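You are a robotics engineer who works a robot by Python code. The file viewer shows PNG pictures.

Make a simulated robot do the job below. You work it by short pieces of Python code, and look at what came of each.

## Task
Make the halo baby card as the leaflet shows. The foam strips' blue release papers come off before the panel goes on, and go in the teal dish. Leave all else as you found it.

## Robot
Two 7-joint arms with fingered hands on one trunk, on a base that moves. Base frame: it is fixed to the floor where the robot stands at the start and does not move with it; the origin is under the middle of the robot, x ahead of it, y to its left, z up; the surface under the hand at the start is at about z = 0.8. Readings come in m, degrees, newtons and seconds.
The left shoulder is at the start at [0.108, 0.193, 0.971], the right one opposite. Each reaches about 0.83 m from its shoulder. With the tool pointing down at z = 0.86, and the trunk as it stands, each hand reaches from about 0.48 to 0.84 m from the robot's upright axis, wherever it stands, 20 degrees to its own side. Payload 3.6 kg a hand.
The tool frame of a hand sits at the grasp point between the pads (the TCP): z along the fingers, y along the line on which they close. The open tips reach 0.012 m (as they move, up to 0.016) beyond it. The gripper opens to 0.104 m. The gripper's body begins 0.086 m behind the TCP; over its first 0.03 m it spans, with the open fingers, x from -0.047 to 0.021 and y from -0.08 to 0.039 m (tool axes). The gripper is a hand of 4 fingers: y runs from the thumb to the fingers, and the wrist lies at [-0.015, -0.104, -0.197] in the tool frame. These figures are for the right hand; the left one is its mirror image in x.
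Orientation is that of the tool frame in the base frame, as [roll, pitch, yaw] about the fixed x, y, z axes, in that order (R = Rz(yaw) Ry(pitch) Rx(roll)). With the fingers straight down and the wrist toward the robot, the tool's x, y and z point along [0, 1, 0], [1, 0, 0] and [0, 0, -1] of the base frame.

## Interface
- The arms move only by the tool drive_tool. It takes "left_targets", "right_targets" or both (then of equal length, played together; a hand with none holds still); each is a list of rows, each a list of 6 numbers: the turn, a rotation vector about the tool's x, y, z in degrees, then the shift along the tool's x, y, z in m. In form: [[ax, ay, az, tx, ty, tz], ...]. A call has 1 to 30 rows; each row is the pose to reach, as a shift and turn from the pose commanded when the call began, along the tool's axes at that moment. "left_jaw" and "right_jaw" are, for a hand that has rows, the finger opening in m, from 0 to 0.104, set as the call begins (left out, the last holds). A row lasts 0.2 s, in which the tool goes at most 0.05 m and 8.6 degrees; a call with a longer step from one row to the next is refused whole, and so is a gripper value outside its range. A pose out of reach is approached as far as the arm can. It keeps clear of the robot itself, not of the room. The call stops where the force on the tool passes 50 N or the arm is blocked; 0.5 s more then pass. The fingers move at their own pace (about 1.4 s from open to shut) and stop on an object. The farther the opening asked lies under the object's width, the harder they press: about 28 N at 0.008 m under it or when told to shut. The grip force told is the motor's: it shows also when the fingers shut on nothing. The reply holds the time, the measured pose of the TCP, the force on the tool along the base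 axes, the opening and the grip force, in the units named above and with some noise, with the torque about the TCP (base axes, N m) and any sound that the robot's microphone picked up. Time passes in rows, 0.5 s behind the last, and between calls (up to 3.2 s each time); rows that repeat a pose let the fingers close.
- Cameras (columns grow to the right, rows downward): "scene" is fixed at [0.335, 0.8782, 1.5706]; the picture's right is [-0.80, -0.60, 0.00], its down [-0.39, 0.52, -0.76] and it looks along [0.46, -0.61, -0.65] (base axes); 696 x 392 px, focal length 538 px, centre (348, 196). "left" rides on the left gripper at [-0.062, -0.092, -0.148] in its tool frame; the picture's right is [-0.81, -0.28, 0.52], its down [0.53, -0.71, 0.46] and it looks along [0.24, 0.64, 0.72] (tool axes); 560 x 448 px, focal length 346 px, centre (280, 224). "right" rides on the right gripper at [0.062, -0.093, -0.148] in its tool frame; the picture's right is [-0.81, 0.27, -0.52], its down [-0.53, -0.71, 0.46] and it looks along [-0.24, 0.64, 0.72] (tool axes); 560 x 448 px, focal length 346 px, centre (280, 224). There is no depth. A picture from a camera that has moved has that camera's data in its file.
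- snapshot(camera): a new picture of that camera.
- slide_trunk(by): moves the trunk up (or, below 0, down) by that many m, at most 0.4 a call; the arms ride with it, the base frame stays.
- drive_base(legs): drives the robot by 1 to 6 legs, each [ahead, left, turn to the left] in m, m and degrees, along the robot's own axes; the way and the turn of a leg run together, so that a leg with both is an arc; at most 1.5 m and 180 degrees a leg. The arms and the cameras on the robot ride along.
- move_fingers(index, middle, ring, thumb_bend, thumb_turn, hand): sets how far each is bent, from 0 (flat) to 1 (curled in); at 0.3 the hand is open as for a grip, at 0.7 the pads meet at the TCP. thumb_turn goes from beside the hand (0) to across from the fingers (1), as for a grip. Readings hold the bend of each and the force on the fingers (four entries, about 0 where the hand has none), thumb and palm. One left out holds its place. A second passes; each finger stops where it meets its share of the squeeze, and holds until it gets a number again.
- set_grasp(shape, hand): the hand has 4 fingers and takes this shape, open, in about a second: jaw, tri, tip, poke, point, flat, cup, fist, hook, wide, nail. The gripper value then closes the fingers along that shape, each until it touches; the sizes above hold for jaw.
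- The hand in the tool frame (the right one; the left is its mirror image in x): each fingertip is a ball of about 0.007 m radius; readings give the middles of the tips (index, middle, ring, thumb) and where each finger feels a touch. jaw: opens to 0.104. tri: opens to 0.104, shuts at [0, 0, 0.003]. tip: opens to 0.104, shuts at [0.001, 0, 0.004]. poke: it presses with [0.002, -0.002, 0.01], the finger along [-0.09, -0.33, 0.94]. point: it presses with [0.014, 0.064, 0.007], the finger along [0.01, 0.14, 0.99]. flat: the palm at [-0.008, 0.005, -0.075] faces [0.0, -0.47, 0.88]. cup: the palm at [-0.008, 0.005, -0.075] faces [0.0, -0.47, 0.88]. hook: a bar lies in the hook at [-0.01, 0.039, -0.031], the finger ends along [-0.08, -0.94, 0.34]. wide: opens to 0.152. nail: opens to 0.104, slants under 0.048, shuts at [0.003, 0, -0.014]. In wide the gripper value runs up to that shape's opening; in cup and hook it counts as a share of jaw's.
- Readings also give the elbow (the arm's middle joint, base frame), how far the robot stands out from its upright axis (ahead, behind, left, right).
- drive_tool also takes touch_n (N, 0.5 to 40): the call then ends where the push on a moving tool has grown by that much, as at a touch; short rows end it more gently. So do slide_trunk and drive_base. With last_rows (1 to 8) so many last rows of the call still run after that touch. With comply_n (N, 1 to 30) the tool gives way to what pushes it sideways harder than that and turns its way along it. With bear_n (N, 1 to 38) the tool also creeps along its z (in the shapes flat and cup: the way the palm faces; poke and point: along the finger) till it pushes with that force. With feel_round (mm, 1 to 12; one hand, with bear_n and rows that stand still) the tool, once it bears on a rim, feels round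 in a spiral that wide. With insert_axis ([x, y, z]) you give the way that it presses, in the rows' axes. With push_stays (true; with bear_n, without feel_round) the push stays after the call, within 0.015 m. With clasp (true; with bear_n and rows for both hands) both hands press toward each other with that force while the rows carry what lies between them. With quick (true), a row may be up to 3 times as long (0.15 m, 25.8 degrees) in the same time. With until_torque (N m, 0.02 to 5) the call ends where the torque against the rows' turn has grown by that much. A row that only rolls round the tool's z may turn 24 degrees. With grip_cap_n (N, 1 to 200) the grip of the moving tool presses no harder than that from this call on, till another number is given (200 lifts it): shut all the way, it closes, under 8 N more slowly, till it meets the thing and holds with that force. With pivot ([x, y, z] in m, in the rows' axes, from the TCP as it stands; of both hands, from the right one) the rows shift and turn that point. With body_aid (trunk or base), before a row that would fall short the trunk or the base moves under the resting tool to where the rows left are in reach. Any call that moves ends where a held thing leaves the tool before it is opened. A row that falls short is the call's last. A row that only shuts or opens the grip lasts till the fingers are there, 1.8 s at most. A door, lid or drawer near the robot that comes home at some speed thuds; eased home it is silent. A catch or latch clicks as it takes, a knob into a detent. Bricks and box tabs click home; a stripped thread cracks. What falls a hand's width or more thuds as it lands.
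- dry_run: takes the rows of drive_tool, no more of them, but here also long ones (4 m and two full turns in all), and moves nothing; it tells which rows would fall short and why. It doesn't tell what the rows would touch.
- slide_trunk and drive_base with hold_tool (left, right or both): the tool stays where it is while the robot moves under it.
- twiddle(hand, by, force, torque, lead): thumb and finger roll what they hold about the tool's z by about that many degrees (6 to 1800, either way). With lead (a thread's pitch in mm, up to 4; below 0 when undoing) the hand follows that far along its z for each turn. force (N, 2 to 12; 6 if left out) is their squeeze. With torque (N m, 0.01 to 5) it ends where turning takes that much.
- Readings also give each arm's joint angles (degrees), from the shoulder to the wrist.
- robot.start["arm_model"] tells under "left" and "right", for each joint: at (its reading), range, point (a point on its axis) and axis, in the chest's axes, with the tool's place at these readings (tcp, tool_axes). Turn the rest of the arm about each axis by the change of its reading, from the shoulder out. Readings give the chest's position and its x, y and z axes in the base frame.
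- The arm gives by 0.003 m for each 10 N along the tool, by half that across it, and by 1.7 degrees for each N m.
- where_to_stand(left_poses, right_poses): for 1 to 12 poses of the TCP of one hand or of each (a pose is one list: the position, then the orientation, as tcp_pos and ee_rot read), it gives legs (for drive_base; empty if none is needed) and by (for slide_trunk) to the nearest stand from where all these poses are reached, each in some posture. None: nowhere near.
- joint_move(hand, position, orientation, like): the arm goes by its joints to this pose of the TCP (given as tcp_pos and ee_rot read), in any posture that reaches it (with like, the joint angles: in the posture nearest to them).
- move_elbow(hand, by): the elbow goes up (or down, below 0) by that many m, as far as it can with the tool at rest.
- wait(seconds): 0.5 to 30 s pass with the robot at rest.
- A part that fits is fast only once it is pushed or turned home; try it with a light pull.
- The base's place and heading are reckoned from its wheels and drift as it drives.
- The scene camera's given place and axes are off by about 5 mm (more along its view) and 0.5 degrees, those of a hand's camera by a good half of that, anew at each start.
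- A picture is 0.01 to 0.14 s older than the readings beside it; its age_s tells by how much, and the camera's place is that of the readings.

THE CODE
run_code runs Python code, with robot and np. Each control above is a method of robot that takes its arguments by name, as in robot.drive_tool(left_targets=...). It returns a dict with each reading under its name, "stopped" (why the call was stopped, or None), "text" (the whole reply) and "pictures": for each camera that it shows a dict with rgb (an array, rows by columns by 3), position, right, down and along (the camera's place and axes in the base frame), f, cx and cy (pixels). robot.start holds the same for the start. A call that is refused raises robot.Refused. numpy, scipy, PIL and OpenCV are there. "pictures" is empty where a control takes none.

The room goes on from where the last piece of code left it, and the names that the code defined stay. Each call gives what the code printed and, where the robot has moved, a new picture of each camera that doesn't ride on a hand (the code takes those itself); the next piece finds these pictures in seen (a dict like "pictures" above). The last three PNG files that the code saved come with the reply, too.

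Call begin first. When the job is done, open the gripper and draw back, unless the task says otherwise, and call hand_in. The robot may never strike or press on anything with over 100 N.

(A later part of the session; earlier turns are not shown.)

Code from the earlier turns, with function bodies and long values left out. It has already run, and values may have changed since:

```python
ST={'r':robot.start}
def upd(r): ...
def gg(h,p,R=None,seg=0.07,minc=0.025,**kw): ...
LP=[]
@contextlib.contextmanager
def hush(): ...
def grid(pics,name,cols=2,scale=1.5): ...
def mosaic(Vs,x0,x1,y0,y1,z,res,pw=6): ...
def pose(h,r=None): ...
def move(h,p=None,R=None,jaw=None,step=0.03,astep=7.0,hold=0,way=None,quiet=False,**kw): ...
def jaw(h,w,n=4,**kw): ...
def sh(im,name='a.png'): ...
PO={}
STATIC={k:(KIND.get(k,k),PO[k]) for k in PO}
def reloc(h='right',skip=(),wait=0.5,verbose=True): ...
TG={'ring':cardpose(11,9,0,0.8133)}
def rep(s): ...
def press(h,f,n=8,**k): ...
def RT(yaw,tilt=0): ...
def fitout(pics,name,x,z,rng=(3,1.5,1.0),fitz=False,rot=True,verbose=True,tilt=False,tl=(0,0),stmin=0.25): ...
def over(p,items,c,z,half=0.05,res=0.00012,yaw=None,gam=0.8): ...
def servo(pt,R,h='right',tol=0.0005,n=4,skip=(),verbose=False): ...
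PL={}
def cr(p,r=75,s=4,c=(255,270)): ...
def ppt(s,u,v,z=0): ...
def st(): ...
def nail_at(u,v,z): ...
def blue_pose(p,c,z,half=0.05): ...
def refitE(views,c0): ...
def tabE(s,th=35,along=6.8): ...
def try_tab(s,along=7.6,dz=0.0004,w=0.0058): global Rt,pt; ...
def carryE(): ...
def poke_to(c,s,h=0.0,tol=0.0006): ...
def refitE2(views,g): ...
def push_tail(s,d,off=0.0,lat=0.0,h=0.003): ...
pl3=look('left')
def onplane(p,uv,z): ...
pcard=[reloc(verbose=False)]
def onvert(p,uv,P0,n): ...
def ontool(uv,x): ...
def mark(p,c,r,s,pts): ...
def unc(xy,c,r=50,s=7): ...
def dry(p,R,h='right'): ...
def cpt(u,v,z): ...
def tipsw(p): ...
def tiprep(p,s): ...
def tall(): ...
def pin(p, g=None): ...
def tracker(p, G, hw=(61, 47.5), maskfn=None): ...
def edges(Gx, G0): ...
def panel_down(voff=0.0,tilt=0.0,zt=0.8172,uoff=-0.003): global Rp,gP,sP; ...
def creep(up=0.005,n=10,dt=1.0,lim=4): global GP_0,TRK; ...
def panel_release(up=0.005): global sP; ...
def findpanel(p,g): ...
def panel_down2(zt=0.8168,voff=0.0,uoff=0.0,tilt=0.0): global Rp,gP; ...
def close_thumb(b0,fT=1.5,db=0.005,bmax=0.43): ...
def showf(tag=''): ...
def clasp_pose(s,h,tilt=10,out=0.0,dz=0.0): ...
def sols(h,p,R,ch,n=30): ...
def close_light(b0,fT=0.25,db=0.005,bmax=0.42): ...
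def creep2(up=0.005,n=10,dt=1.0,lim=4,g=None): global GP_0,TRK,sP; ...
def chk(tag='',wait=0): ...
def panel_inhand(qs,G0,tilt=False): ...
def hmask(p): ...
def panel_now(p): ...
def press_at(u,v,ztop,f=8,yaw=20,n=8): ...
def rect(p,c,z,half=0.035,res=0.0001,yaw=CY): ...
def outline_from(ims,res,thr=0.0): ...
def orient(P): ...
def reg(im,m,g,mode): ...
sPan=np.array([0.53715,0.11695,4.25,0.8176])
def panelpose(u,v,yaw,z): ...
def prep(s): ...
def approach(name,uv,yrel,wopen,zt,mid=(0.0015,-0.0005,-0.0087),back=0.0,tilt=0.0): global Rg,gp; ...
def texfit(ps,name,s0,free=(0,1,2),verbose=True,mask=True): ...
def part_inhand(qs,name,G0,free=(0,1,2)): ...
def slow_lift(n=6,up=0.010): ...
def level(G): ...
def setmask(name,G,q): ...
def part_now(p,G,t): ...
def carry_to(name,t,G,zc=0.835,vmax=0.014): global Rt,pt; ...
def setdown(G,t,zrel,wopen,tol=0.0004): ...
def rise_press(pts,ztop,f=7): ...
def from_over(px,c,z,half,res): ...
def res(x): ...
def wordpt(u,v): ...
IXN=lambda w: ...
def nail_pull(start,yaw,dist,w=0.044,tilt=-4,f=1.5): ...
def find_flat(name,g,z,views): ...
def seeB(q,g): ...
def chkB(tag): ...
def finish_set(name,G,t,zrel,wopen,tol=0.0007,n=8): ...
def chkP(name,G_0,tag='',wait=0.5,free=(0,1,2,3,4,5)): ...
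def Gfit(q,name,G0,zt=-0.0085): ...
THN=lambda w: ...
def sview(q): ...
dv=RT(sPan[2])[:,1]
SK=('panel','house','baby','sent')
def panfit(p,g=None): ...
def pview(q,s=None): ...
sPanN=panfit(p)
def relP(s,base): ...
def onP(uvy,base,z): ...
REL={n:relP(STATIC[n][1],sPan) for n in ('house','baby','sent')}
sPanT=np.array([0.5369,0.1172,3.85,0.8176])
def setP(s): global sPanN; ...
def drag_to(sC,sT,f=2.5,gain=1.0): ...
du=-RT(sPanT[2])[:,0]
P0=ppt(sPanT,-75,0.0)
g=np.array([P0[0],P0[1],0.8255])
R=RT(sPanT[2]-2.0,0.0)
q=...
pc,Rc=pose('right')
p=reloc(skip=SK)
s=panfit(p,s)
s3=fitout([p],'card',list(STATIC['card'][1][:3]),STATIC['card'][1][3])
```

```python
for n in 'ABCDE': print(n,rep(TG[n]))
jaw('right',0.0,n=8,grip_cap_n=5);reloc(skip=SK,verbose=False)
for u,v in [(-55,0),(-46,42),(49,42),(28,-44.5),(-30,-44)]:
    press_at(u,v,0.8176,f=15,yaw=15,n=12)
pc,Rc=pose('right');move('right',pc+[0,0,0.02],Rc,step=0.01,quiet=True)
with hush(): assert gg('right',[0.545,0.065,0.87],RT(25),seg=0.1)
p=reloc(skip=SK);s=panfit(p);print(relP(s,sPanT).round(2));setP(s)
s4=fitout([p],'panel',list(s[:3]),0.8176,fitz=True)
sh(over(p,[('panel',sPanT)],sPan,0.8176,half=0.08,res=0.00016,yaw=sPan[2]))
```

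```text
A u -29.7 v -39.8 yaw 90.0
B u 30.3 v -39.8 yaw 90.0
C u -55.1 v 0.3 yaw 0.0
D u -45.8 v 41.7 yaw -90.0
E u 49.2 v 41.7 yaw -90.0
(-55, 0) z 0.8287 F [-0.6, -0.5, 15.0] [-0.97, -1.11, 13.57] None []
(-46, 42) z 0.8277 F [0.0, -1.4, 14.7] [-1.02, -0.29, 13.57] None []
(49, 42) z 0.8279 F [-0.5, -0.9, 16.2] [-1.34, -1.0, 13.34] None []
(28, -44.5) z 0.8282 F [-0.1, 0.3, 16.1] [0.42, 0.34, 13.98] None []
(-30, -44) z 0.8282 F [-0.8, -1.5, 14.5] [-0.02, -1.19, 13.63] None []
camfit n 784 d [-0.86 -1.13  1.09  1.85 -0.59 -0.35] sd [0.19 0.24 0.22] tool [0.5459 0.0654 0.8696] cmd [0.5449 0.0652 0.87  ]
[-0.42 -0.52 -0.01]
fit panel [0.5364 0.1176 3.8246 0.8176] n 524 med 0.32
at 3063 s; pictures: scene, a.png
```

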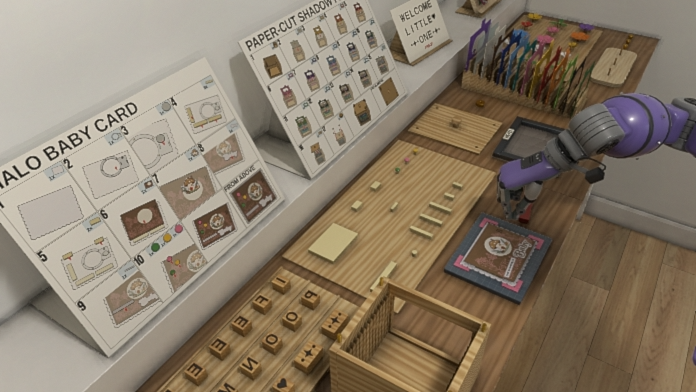

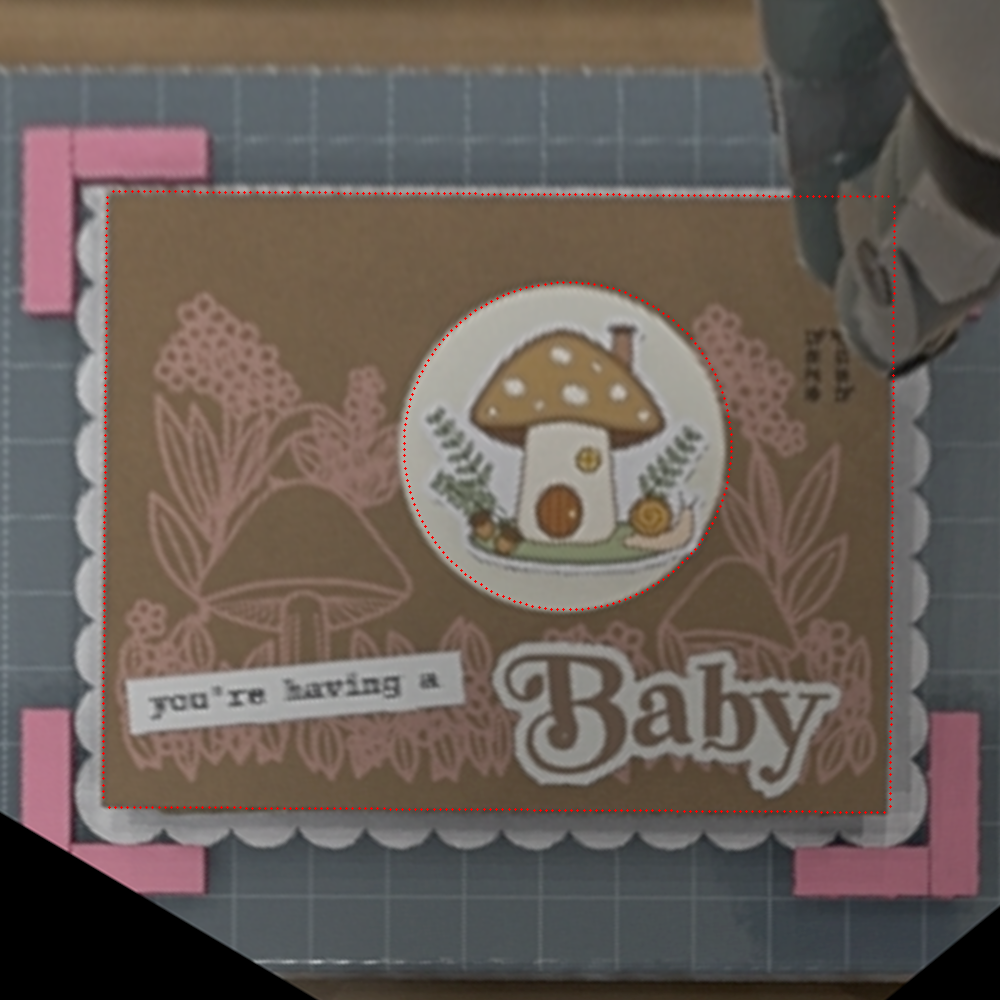

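```python
def cardfit(q):
    with hush(): return np.array(fitout([q],'card',list(STATIC['card'][1][:3]),0.8122,rng=(2,1.5,1)))
SK2=SK+('card',)
jaw('right',0.104,n=12,grip_cap_n=200)
R=RT(sPanT[2],0.3);P0=ppt(sPanN,-4,0.0);g=np.array([P0[0],P0[1],0.8238])
with hush(): assert gg('right',g+[0,0,0.012],R,seg=0.1)
reloc(skip=SK);p=servo(g+[0,0,0.005],R,skip=SK);print(tiprep(p,sPanN)[[0,3]].tolist())
for dz in (0.003,0.001,0):
    r=move('right',g+[0,0,dz],R,quiet=True)
    if max(r['right_finger forces'])>0.5: print('touch',dz);break
e0=None;ims=[]
for k in range(12):
    q=reloc(skip=SK2,verbose=False);s=panfit(q,s);c=cardfit(q);e=relP(s,sPanT);print(e.round(2),relP(c,sPanT).round(2),st(),tiprep(q,sPanT)[3].tolist())
    if e0 is None: e0=e;ims.append(pview(q,sPanT))
    if e[1]-e0[1]>0.8 or max(ST['r']['right_finger forces'])>1.0: break
    pc,Rc=pose('right');move('right',np.r_[(pc+dv*0.0006)[:2],g[2]],R,step=0.0003,quiet=True)
ims.append(pview(q,sPanT));grid(ims,'a.png',cols=2,scale=1.4);tall()
```

```text
camfit n 629 d [ 0.32 -0.86  1.79  0.55 -2.35  0.01] sd [0.17 0.2  0.2 ] tool [0.537  0.1219 0.8363] cmd [0.536  0.1219 0.836 ]
servo err mm [-0.1  -0.33 -0.39] its 1
[[-3.3, 55.9, 8.1], [-3.8, -58.9, 10.5]]
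[-0.47 -0.68 -0.27] [ 0.05 -0.44 -0.28] (0.0954, 0.0, 0.0, 0.1) [-4.5, -59.9, 5.9]
[-0.49 -0.58 -0.2 ] [ 0.02 -0.37 -0.23] (0.0954, 0.0, 0.0, 0.0) [-4.3, -58.5, 5.9]
[-0.52 -0.52 -0.18] [-0.02 -0.33 -0.17] (0.0954, 0.1, 0.1, 0.0) [-4.1, -57.8, 5.7]
[-0.52 -0.56 -0.21] [-0.01 -0.35 -0.19] (0.0954, 0.1, 0.0, 0.1) [-4.3, -56.9, 5.7]
[-0.54 -0.55 -0.2 ] [-0.01 -0.35 -0.2 ] (0.0954, 0.1, 0.1, 0.0) [-4.3, -56.9, 5.7]
[-0.47 -0.39 -0.16] [ 0.01 -0.29 -0.19] (0.0954, 0.0, 0.0, 0.1) [-4.1, -56.7, 5.7]
[-0.48 -0.16 -0.29] [ 0.02 -0.34 -0.23] (0.0954, 0.0, 0.0, 0.1) [-4.4, -56.4, 5.0]
[-0.41  0.28 -0.29] [ 0.02 -0.35 -0.2 ] (0.0954, 0.0, 0.1, 0.1) [-3.6, -55.7, 5.4]
w 0.0954 gf 0.0 ff [0.1, 0.0, 0.0, 0.1, 0.1, 0.0] F [0.4, -0.9, 0.4] 
 touch None 
 tips [[-0.0003, 0.056, 0.0028], [-0.0089, -0.0029, -0.0464], [-0.0249, -0.0072, -0.0544], [-0.0003, -0.0593, 0.001]] None
at 3097 s; pictures: scene, a.png
```

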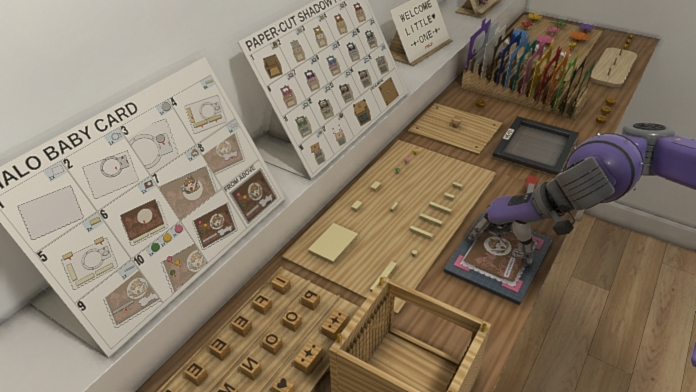

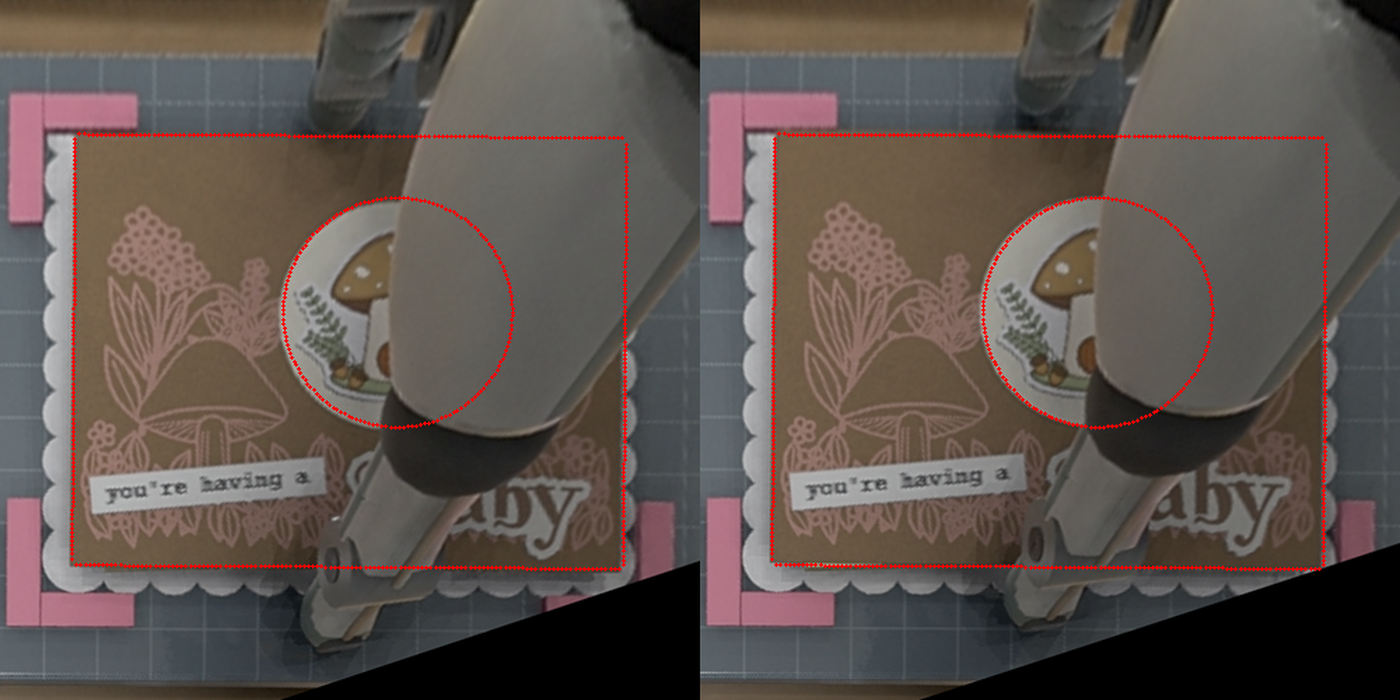

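```python
pc,Rc=pose('right');move('right',pc-dv*0.001+[0,0,0.001],Rc,step=0.0005,quiet=True);move('right',pc-dv*0.002+[0,0,0.02],Rc,step=0.003,quiet=True)
import types
L_f=sorted([(int(f.__code__.co_filename[4:]) if f.__code__.co_filename.startswith('code') and f.__code__.co_filename[4:].isdigit() else -1,n) for n,f in list(globals().items()) if isinstance(f,types.FunctionType)])
print([x for x in L_f if x[0]>90])
import linecache
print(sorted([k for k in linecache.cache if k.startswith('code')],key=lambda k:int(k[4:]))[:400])
```

```text
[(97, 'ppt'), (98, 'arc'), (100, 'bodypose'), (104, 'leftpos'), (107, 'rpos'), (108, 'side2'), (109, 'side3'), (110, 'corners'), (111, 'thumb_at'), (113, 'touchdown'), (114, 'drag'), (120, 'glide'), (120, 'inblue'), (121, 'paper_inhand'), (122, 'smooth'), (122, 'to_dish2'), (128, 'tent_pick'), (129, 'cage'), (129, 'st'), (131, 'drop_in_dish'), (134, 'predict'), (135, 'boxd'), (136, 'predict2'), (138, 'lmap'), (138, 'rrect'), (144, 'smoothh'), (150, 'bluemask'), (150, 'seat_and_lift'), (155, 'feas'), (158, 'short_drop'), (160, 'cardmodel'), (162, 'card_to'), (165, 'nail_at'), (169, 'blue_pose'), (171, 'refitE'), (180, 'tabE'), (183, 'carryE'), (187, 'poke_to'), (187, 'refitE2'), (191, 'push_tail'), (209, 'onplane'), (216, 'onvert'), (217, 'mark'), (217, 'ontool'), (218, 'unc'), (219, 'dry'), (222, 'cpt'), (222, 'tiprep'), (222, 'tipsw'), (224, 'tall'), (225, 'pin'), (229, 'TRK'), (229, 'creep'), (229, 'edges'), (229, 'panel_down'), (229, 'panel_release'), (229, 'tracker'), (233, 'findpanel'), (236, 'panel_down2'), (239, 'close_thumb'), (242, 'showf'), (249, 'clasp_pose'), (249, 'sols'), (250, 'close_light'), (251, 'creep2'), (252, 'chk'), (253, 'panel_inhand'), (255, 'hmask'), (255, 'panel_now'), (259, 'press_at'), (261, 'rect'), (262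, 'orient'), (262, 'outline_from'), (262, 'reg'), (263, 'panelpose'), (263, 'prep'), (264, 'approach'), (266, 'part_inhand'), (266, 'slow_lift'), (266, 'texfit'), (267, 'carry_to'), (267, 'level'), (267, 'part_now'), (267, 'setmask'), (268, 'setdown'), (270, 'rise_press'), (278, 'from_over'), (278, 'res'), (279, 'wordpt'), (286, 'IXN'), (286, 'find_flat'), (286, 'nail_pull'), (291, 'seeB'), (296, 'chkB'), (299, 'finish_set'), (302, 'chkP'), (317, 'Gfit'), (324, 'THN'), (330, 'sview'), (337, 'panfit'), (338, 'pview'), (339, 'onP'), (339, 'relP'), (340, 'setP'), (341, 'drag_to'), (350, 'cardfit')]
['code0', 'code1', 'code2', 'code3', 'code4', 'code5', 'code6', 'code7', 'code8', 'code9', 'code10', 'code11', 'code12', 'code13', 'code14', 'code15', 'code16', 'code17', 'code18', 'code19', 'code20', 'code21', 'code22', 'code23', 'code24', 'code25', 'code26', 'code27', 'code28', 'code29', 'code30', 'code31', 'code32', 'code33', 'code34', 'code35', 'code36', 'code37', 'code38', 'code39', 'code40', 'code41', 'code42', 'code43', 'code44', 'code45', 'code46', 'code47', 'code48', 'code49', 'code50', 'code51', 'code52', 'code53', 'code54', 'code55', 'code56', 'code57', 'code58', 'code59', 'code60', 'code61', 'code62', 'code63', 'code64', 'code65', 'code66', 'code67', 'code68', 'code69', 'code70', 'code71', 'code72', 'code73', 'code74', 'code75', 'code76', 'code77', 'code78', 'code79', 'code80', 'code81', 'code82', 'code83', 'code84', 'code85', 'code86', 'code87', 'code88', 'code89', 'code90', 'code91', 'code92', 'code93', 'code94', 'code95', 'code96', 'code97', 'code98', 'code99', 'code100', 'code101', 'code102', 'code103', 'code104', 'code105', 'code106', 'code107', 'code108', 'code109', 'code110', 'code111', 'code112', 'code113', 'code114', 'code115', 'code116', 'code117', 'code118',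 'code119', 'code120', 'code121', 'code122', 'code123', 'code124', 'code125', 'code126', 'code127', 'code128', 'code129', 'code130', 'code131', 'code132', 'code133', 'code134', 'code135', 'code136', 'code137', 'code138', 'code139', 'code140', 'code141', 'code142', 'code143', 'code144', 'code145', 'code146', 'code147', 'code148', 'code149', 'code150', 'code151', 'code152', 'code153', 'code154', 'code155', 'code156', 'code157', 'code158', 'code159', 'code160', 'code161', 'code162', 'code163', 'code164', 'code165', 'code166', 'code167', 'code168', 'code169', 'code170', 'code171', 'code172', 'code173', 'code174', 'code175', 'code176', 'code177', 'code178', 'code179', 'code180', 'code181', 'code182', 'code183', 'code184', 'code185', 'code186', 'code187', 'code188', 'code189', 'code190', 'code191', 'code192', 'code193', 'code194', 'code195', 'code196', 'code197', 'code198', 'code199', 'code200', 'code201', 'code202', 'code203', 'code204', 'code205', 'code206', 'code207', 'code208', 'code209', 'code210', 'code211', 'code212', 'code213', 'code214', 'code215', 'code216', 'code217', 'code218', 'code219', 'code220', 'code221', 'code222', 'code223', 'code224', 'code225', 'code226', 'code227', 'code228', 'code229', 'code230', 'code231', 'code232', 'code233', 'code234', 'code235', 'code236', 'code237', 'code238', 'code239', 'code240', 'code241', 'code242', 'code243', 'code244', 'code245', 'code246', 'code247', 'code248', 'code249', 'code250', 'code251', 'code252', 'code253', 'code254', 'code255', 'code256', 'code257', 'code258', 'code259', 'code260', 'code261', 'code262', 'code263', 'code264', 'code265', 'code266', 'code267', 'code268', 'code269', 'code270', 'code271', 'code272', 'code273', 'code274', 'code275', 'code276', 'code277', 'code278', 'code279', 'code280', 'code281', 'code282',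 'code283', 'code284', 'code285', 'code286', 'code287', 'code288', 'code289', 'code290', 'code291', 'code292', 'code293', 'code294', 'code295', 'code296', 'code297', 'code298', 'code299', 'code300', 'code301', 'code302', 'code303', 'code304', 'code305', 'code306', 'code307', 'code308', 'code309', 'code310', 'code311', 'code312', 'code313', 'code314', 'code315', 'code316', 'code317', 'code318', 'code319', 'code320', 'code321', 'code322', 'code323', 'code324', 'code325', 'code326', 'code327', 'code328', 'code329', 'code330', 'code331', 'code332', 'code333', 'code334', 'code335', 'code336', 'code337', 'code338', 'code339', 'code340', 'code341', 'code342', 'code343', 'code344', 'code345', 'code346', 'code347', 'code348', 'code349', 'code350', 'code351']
at 3102 s; pictures: scene
```

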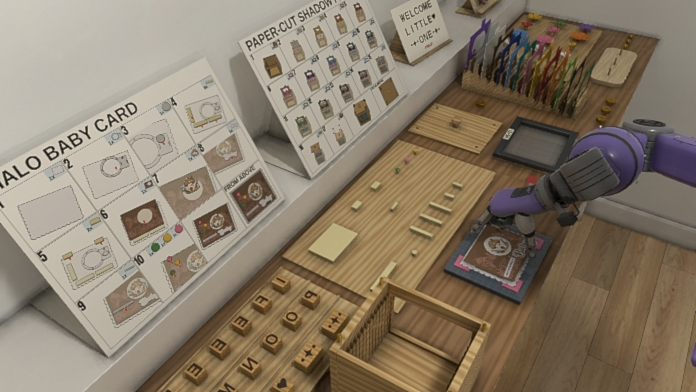

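```python
def ispic(x): return isinstance(x,dict) and 'rgb' in x and 'position' in x
for n,v in list(globals().items()):
    if ispic(v): print(n,v.get('cam'),np.round(v['position'],2),end=' | ')
    elif isinstance(v,list) and len(v) and ispic(v[0]): print(n,len(v),v[0].get('cam'),np.round(v[0]['position'],2),end=' | ')
print()
for n,v in PL.items(): print(n,np.round(v,4),rep(v))
print({n:np.round(v,4).tolist() for n,v in PO.items()})
```

```text
ps 1 right [0.71 0.1  0.99] | S None [0.34 0.88 1.57] | L None [0.44 0.17 1.11] | p right [0.44 0.17 0.98] | L1 left [0.55 0.39 1.21] | L2 left [0.65 0.42 1.17] | Ra right [ 0.43 -0.01  1.27] | Ldish left [0.47 0.44 1.32] | pl left [0.4  0.24 0.95] | LP 6 left [0.78 0.31 1.24] | Labove left [0.71 0.3  1.12] | P5 6 left [0.73 0.57 1.19] | q right [0.44 0.17 0.97] | qb right [0.69 0.34 0.97] | V 24 right [ 0.61 -0.04  1.02] | VF 24 right [ 0.61 -0.04  1.02] | tc right [ 0.06 -0.09 -0.15] | a right [0.68 0.18 0.95] | b right [0.68 0.17 0.96] | V2 4 right [0.47 0.08 1.09] | CV 12 right [0.47 0.08 1.05] | HV 2 right [0.45 0.03 0.99] | TV 2 right [ 0.66 -0.02  1.01] | p2 right [0.46 0.12 1.01] | PV 2 right [ 0.66 -0.11  0.99] | CardBefore right [0.43 0.06 1.01] | pd1 right [0.38 0.7  1.05] | p1 right [0.44 0.15 1.02] | p3 right [0.47 0.19 1.03] | PC 3 right [0.42 0.12 1.02] | pa right [0.52 0.31 0.89] | pb right [0.52 0.31 0.89] | PCv 3 right [0.56 0.15 1.  ] | plf left [0.47 0.5  1.17] | pdv 3 right [0.43 0.64 1.18] | PD0 3 right [0.43 0.64 1.18] | sc None [0.34 0.88 1.57] | pc_ left [0.3  0.59 0.96] | pd_ left [0.3  0.59 0.96] | pl1 left [0.38 0.22 1.06] | pl2 left [0.39 0.23 0.99] | pl3 left [0.38 0.24 0.94] | pcard 3 right [0.47 0.05 1.03] | ppan 2 right [0.68 0.28 1.05] | pg0 right [0.72 0.34 0.96] | pp1 right [0.68 0.29 1.04]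 | SW 7 right [0.58 0.23 1.08] | q1 right [0.72 0.34 0.98] | q2 right [0.69 0.17 0.96] | SM 4 right [0.58 0.21 1.05] | qs 2 right [0.41 0.15 0.97] | qa right [0.7  0.34 0.97] | qc right [0.7  0.33 0.98] | pv 2 right [0.48 0.11 1.03] | VP 4 right [0.75 0.18 1.01] | NW 5 right [0.72 0.15 1.01] | VB 3 right [0.69 0.11 1.01] | VS 2 right [0.68 0.08 0.99] | 
B [ 0.4984  0.0847 93.1156  0.8167] u 29.8 v -40.6 yaw 89.1
A [ 0.4942  0.1427 96.4199  0.8167] u -28.4 v -40.7 yaw 92.4
C [0.5323 0.173  3.2774 0.8167] u -56.0 v -0.5 yaw -0.7
D [  0.5747   0.1646 -86.9703   0.8167] u -44.6 v 41.2 yaw -91.0
E [  0.5824   0.0703 -84.9356   0.8165] u 49.9 v 42.2 yaw -89.0
{'ring': [0.6845, 0.3029, 4.085, 0.8163], 'L0': [0.6895, 0.1581, 4.1898, 0.8197], 'L1': [0.6927, 0.1133, 4.1229, 0.8198], 'L2': [0.696, 0.0685, 4.1044, 0.8197], 'S0': [0.6999, 0.0237, 4.0287, 0.8197], 'S1': [0.703, -0.0212, 4.0532, 0.8197], 'panel': [0.8154, 0.2873, 4.3057, 0.816], 'sent': [0.7775, 0.1244, 4.1203, 0.8161], 'green': [0.8406, 0.0138, 4.0, 0.817], 'pink': [0.8438, -0.0311, 4.0, 0.8177], 'yellow': [0.8469, -0.0758, 4.0, 0.8177], 'coin': [0.7059, -0.0557, 4.0, 0.8072], 'pinkc': [0.5375, 0.1174, 4.0788, 0.8131], 'card': [0.5375, 0.1173, 4.0053, 0.8122], 'peg': [0.6706, 0.2169, 4.0, 0.8153], 'bedge': [0.6387, 0.1052, 4.1506, 0.8053], 'E': [0.7026, -0.0213, 4.2056, 0.8201], 'paperE': [0.6941, -0.001, 9.7082, 0.8059]}
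at 3102 s; pictures: none, as the robot has not moved
```

```python
grid(list(pcard)+[pl3],'a.png',2,1.5)
sh(np.clip(255*(mosaic(pcard,0.465,0.61,0.03,0.205,0.8160,0.00016)/255.)**0.75,0,255).astype(np.uint8),'b.png')
grid(LP,'c.png',3,1.15)
```

```text
at 3102 s; pictures: a.png, b.png, c.png
```

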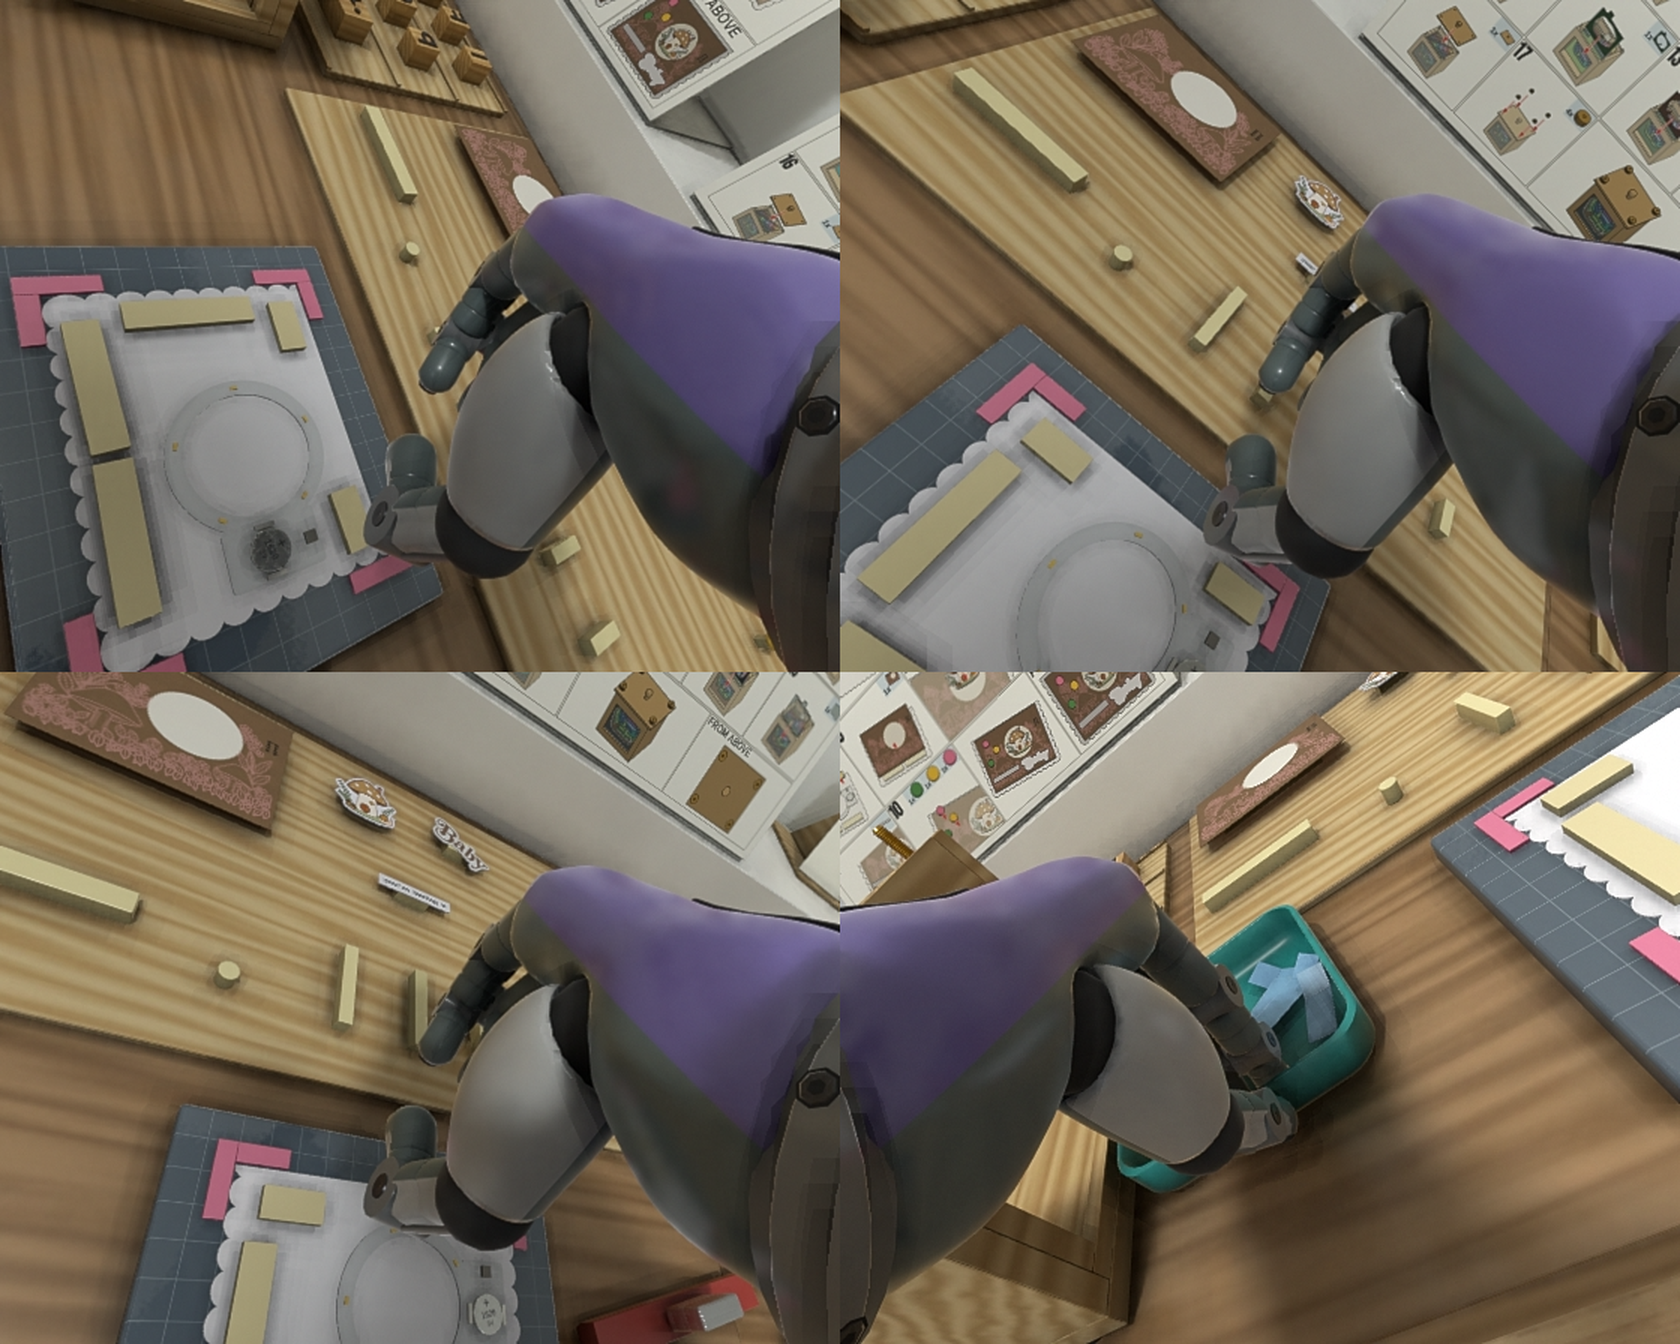

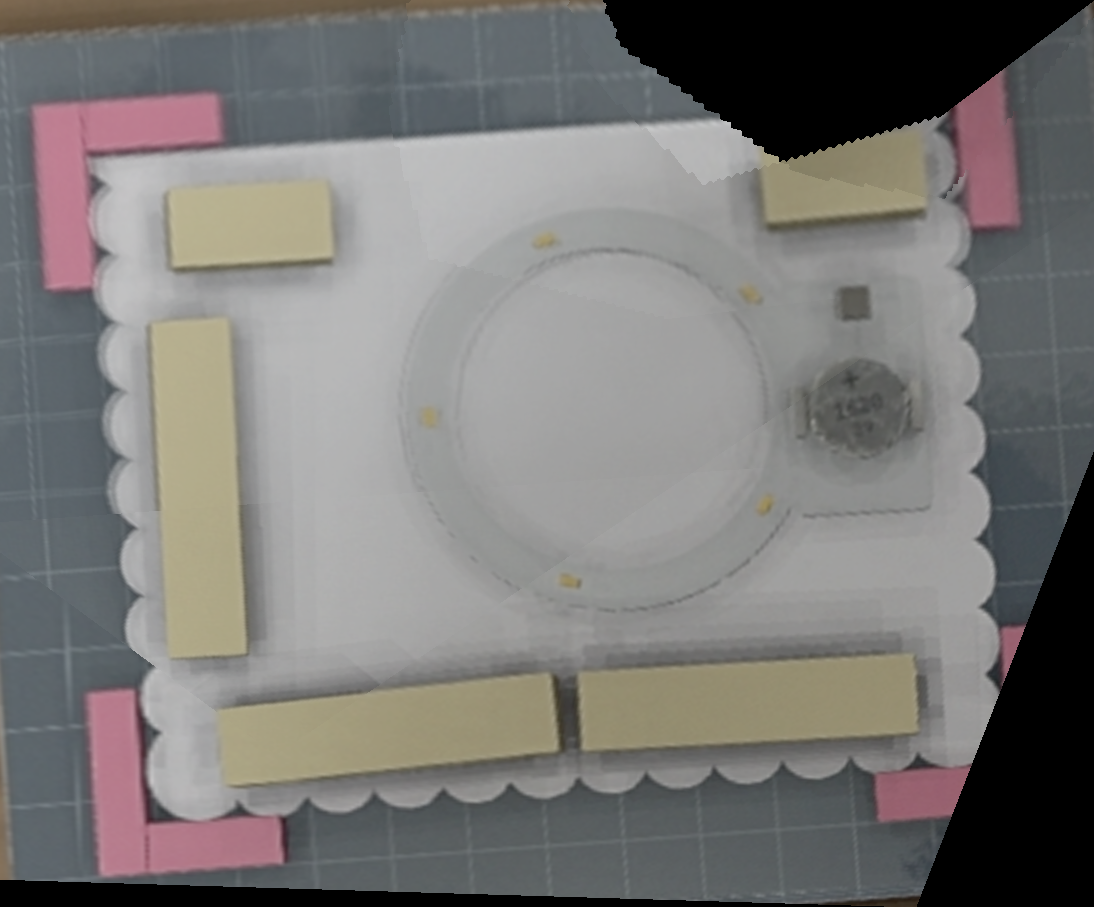

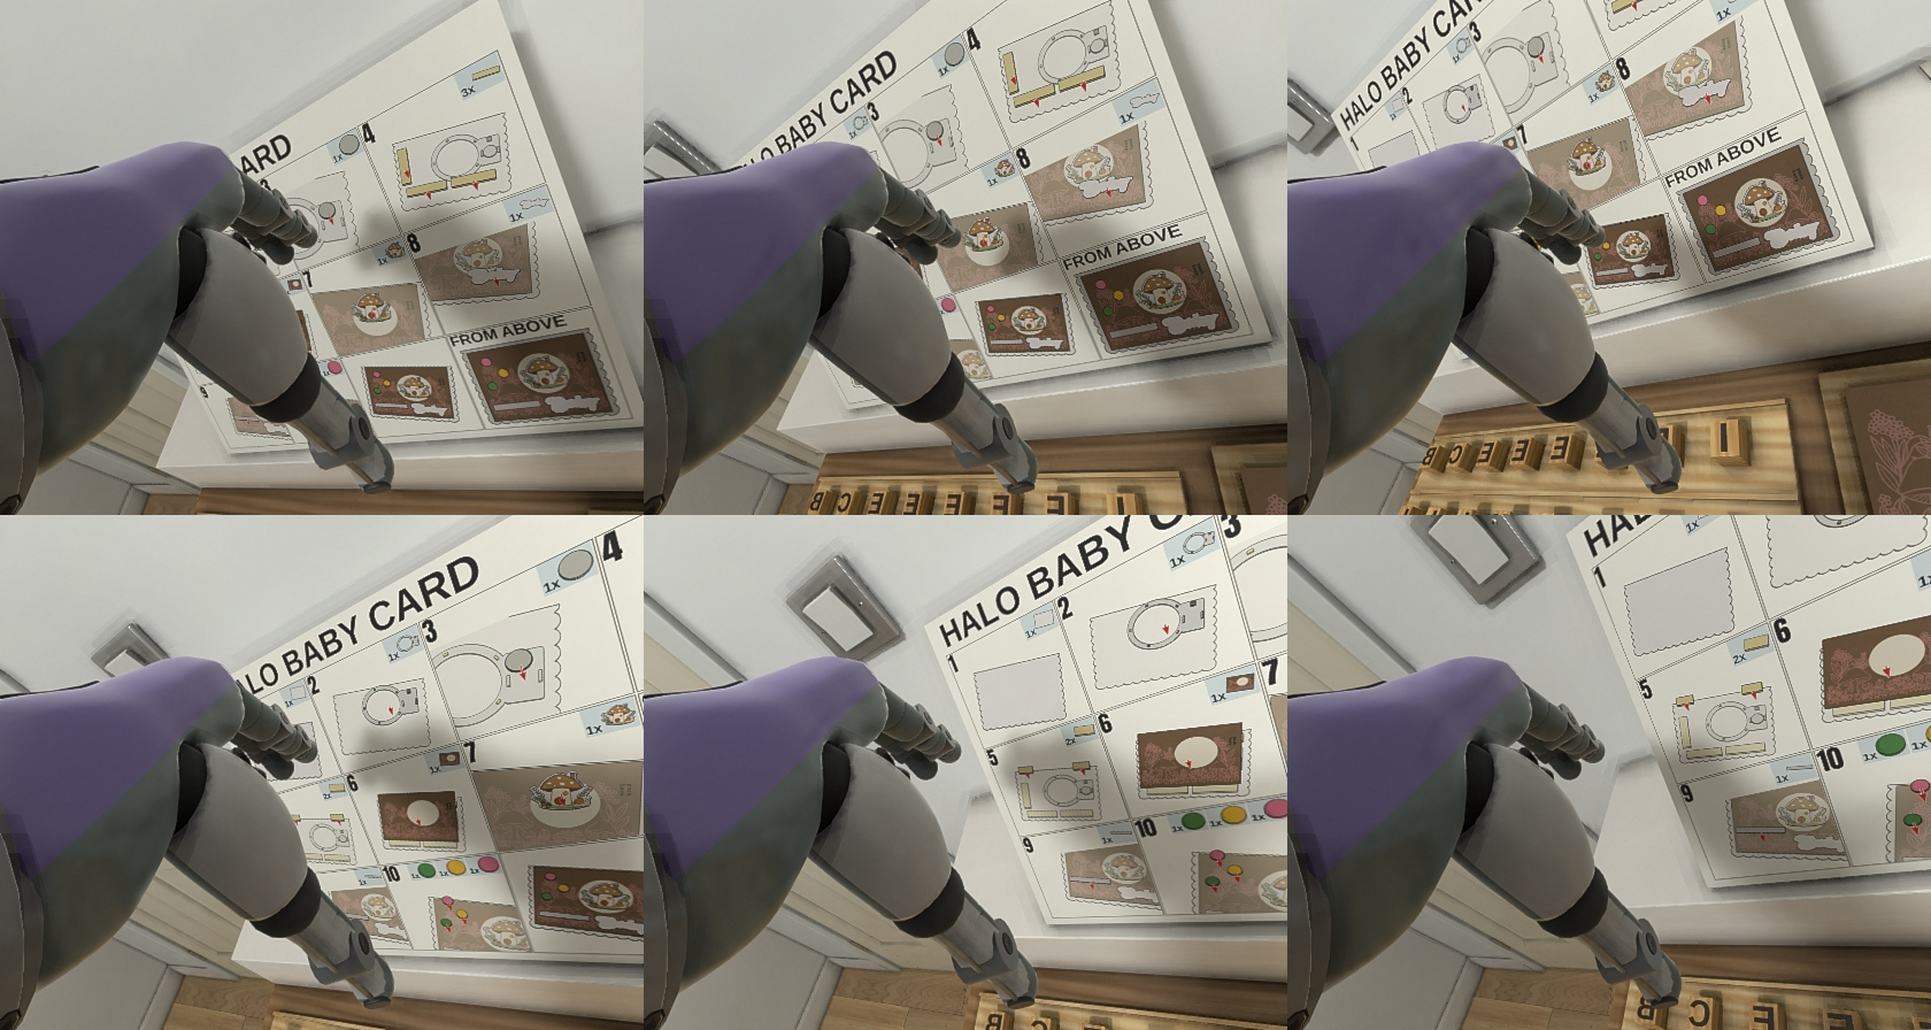

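```python
def mf(**k): return upd(robot.move_fingers(hand='right',**k))
upd(robot.set_grasp(shape='nail',hand='right'));jaw('right',0.03,n=8,grip_cap_n=200)
with hush(): assert gg('right',[0.535,0.10,0.85],RT(15),seg=0.1)
p=reloc(skip=SK);s=panfit(p);setP(s);print(relP(s,sPanT).round(2))
def sentfit(q,sp):
    with hush(): return np.array(fitout([q],'sent',list(onP(REL['sent'],sp,0.8186)[:3]),0.8186,rng=(2,1.5,1)))
ss=sentfit(p,s);print(relP(ss,s).round(2))
w=0.03;R=RT(ss[2],-3);P0=ppt(ss,19,4.3+3.0);g=np.array([P0[0],P0[1],0.8176])-R@IXN(w);print(g,dry(g,R))
with hush(): assert gg('right',g+[0,0,0.02],R,seg=0.1)
reloc(skip=SK);move('right',g+[0,0,0.006],R,step=0.005,quiet=True);p=servo(g+[0,0,0.0025],R,skip=SK);print(tiprep(p,ss)[[0,3]].tolist());tall()
sh(cr(p,r=110,s=4,c=(250,280)))
```

```text
camfit n 686 d [ 0.34 -0.86  1.64  0.66 -0.63 -0.16] sd [0.17 0.23 0.19] tool [0.5358 0.1    0.8488] cmd [0.535 0.1   0.85 ]
[-0.44  0.13 -0.14]
[-31.72 -30.48   5.55]
[0.4975 0.1254 0.8125] every row is in reach
camfit n 519 d [ 0.94 -0.96  0.52  1.19  0.02 -1.25] sd [0.17 0.23 0.25] tool [0.495  0.1258 0.8333] cmd [0.496  0.1255 0.8328]
servo err mm [ 0.46 -0.05  0.24] its 1
[[18.7, 12.0, 9.8], [17.9, -32.2, 12.9]]
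w 0.0304 gf 0.1 ff [0.0, 0.1, 0.0, 0.1, 0.0, 0.1] F [0.5, 0.1, -0.2] 
 touch None 
 tips [[0.002, 0.0213, -0.0143], [-0.0089, -0.0029, -0.0464], [-0.0248, -0.0066, -0.0555], [0.0026, -0.023, -0.0151]] None
at 3114 s; pictures: scene, a.png
```

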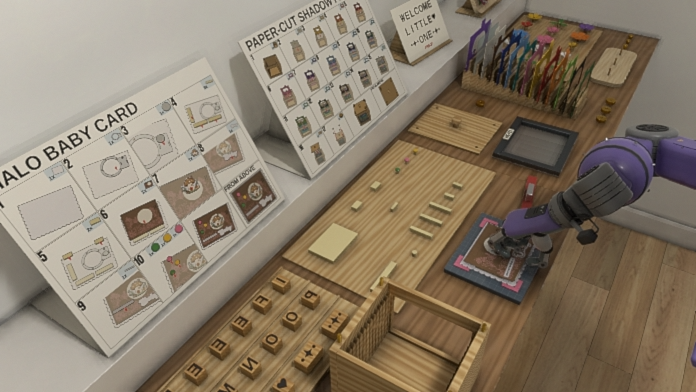

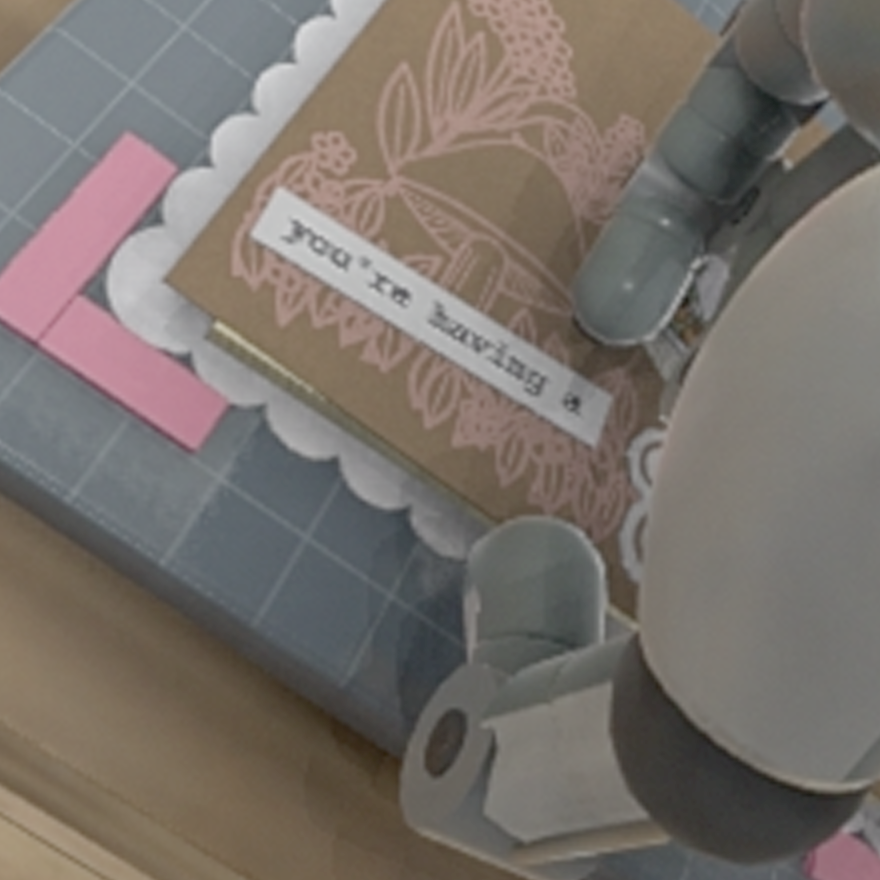

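```python
R=RT(ss[2],0.5);g=np.array([P0[0],P0[1],0.8176])-R@IXN(w)
move('right',g+[0,0,0.0025],R,step=0.001,astep=1.5,quiet=True)
with hush(): press('right',1.0,8)
tall();dS=RT(ss[2])[:,1];ims=[]
def state(q):
    global s,ss
    s=panfit(q,s);c=cardfit(q)
    with hush(): ss=np.array(fitout([q],'sent',list(ss[:3]),0.8186,rng=(2,1.5,1)))
    print('panel/card',relP(s,c).round(2),'card',relP(c,sPanT).round(2),'strip/panel',relP(ss,s).round(2),'ff',ST['r']['right_finger forces'][0],ST['r']['right_mean force'],tiprep(q,ss)[0].tolist());return relP(s,c),relP(ss,s)
q=reloc(skip=SK2,verbose=False);a0,b0=state(q);ims.append(cr(q,r=90,s=3,c=(230,280)))
for k in range(8):
    pc,Rc=pose('right');move('right',pc-dS*0.0006,Rc,step=0.0003,quiet=True,bear_n=1.0)
    q=reloc(skip=SK2,verbose=False);a1,b1=state(q)
    if abs(a1[1]-a0[1])>0.6 or abs(b1[2]-b0[2])>1.5 or abs(b1[1]-b0[1])>0.8 or ST['r']['right_mean force'][0]>1.5: break
ims.append(cr(q,r=90,s=3,c=(230,280)));grid(ims,'a.png',2,1.3);tall()
```

```text
w 0.031 gf 0.0 ff [1.3, 0.0, 0.0, 0.0, 0.1, 0.1] F [-0.5, 0.4, 0.9] 
 touch [[0.0058, 0.0181, -0.007], None, None, None] 
 tips [[0.002, 0.0213, -0.0143], [-0.0089, -0.0029, -0.0464], [-0.0248, -0.0066, -0.0555], [0.0026, -0.023, -0.0151]] None
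panel/card [-0.36  0.51 -0.13] card [ 0.02 -0.47 -0.27] strip/panel [-31.8  -30.94   5.75] ff 1.5 [0.17, -0.44, 1.48] [18.4, 11.6, 6.8]
panel/card [-0.34  0.63 -0.12] card [ 0.14 -0.63 -0.18] strip/panel [-31.79 -31.     5.77] ff 1.6 [0.15, 0.4, 1.64] [18.7, 12.0, 6.5]
panel/card [-0.33  0.63 -0.06] card [ 0.19 -0.6  -0.23] strip/panel [-31.76 -30.98   5.74] ff 0.0 [-0.06, 0.43, -0.17] [18.4, 12.1, 5.9]
panel/card [-0.32  0.51 -0.11] card [ 0.23 -0.6  -0.21] strip/panel [-31.82 -30.96   5.74] ff 1.5 [0.06, 0.05, 1.45] [18.0, 11.2, 5.9]
panel/card [-0.31  0.55 -0.13] card [ 0.23 -0.57 -0.19] strip/panel [-31.76 -31.02   5.79] ff 2.2 [0.04, -0.26, 2.34] [17.8, 11.0, 6.2]
panel/card [-0.28  0.6  -0.08] card [ 0.33 -0.52 -0.19] strip/panel [-31.81 -30.97   5.75] ff 0.9 [-0.4, 0.38, 0.77] [17.8, 10.2, 6.7]
panel/card [-0.29  0.58 -0.11] card [ 0.34 -0.59 -0.19] strip/panel [-31.78 -31.     5.79] ff 0.7 [0.52, -0.35, 0.72] [17.9, 9.4, 7.0]
panel/card [-0.28  0.48 -0.13] card [ 0.32 -0.63 -0.17] strip/panel [-31.85 -31.03   5.36] ff 1.9 [0.56, -0.55, 1.42] [17.6, 8.4, 6.7]
panel/card [-0.3   0.5  -0.11] card [ 0.28 -0.6  -0.2 ] strip/panel [-31.8  -31.     5.47] ff 1.6 [-0.08, -0.02, 0.74] [18.0, 8.5, 5.7]
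w 0.0301 gf 0.0 ff [1.6, 0.0, 0.1, 0.0, 0.1, 0.0] F [0.9, 0.0, 0.6] 
 touch [[0.0054, 0.0177, -0.0055], None, None, None] 
 tips [[0.0019, 0.022, -0.0126], [-0.0089, -0.0029, -0.0464], [-0.0248, -0.0066, -0.0555], [0.0026, -0.023, -0.0151]] None
at 3127 s; pictures: scene, a.png
```

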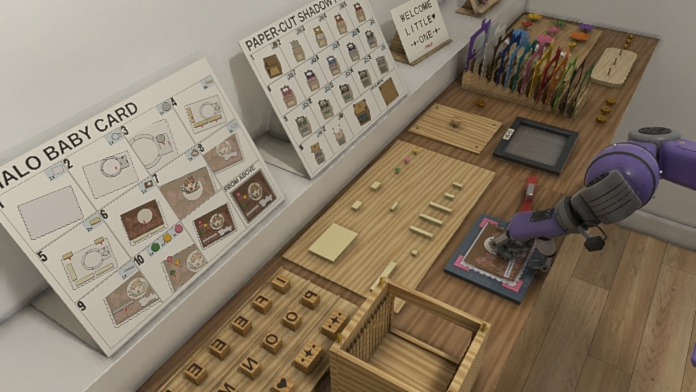

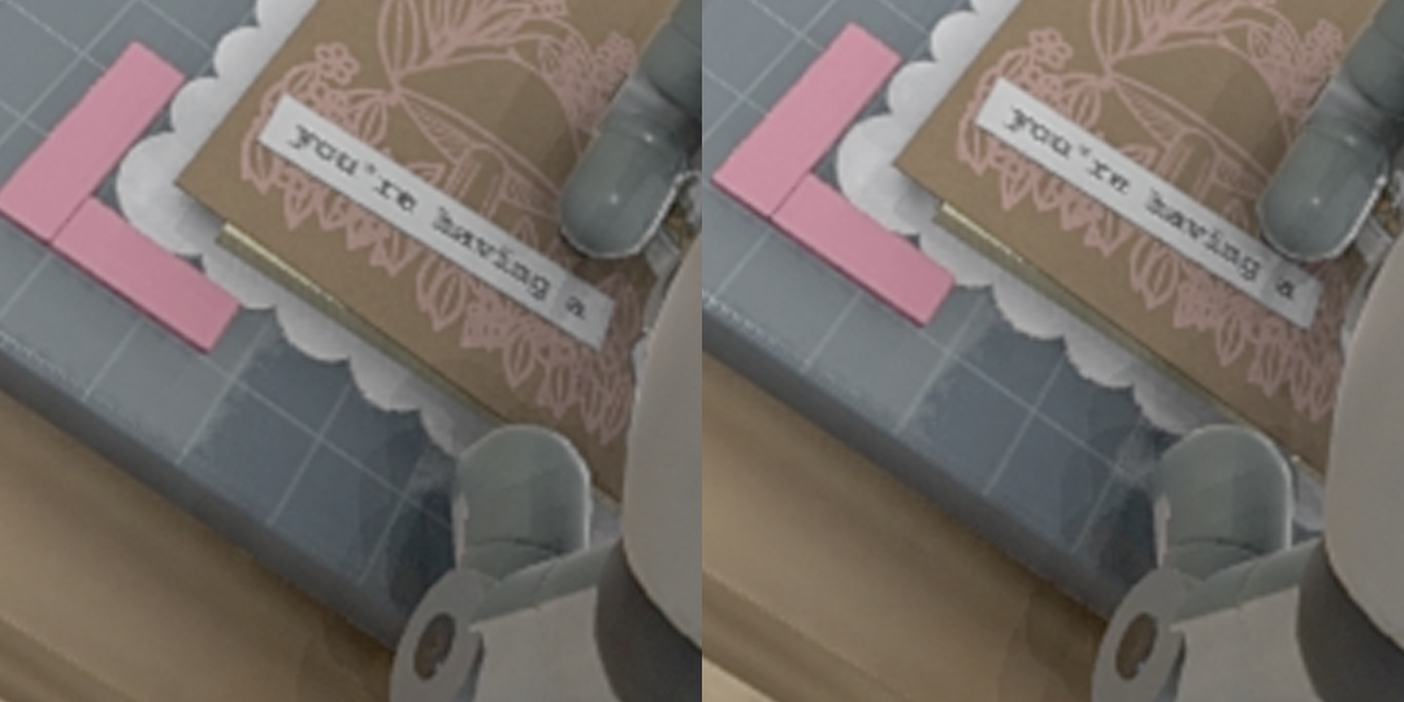

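```python
ims=[cr(q,r=90,s=3,c=(230,280))]
for k in range(6):
    pc,Rc=pose('right');move('right',pc-dS*0.0006,Rc,step=0.0003,quiet=True,bear_n=1.0)
    q=reloc(skip=SK2,verbose=False);a1,b1=state(q)
    if abs(a1[1]-a0[1])>0.6 or abs(b1[2]-b0[2])>2.0 or abs(b1[1]-b0[1])>0.8 or ST['r']['right_mean force'][0]>1.5: break
ims.append(cr(q,r=90,s=3,c=(230,280)));grid(ims,'a.png',2,1.3);tall()
```

```text
panel/card [-0.02 -0.46 -0.23] card [ 0.29 -0.57 -0.16] strip/panel [-31.79 -31.07   5.06] ff 0.3 [0.44, -0.09, 1.09] [18.5, 8.1, 7.1]
w 0.0308 gf 0.2 ff [0.3, 0.0, 0.1, 0.0, 0.0, 0.0] F [-0.5, 0.2, -0.1] 
 touch [[0.0027, 0.0178, -0.0065], None, None, None] 
 tips [[0.0015, 0.0213, -0.0142], [-0.0089, -0.0029, -0.0464], [-0.0248, -0.0066, -0.0555], [0.0026, -0.023, -0.0151]] None
at 3128 s; pictures: scene, a.png
```

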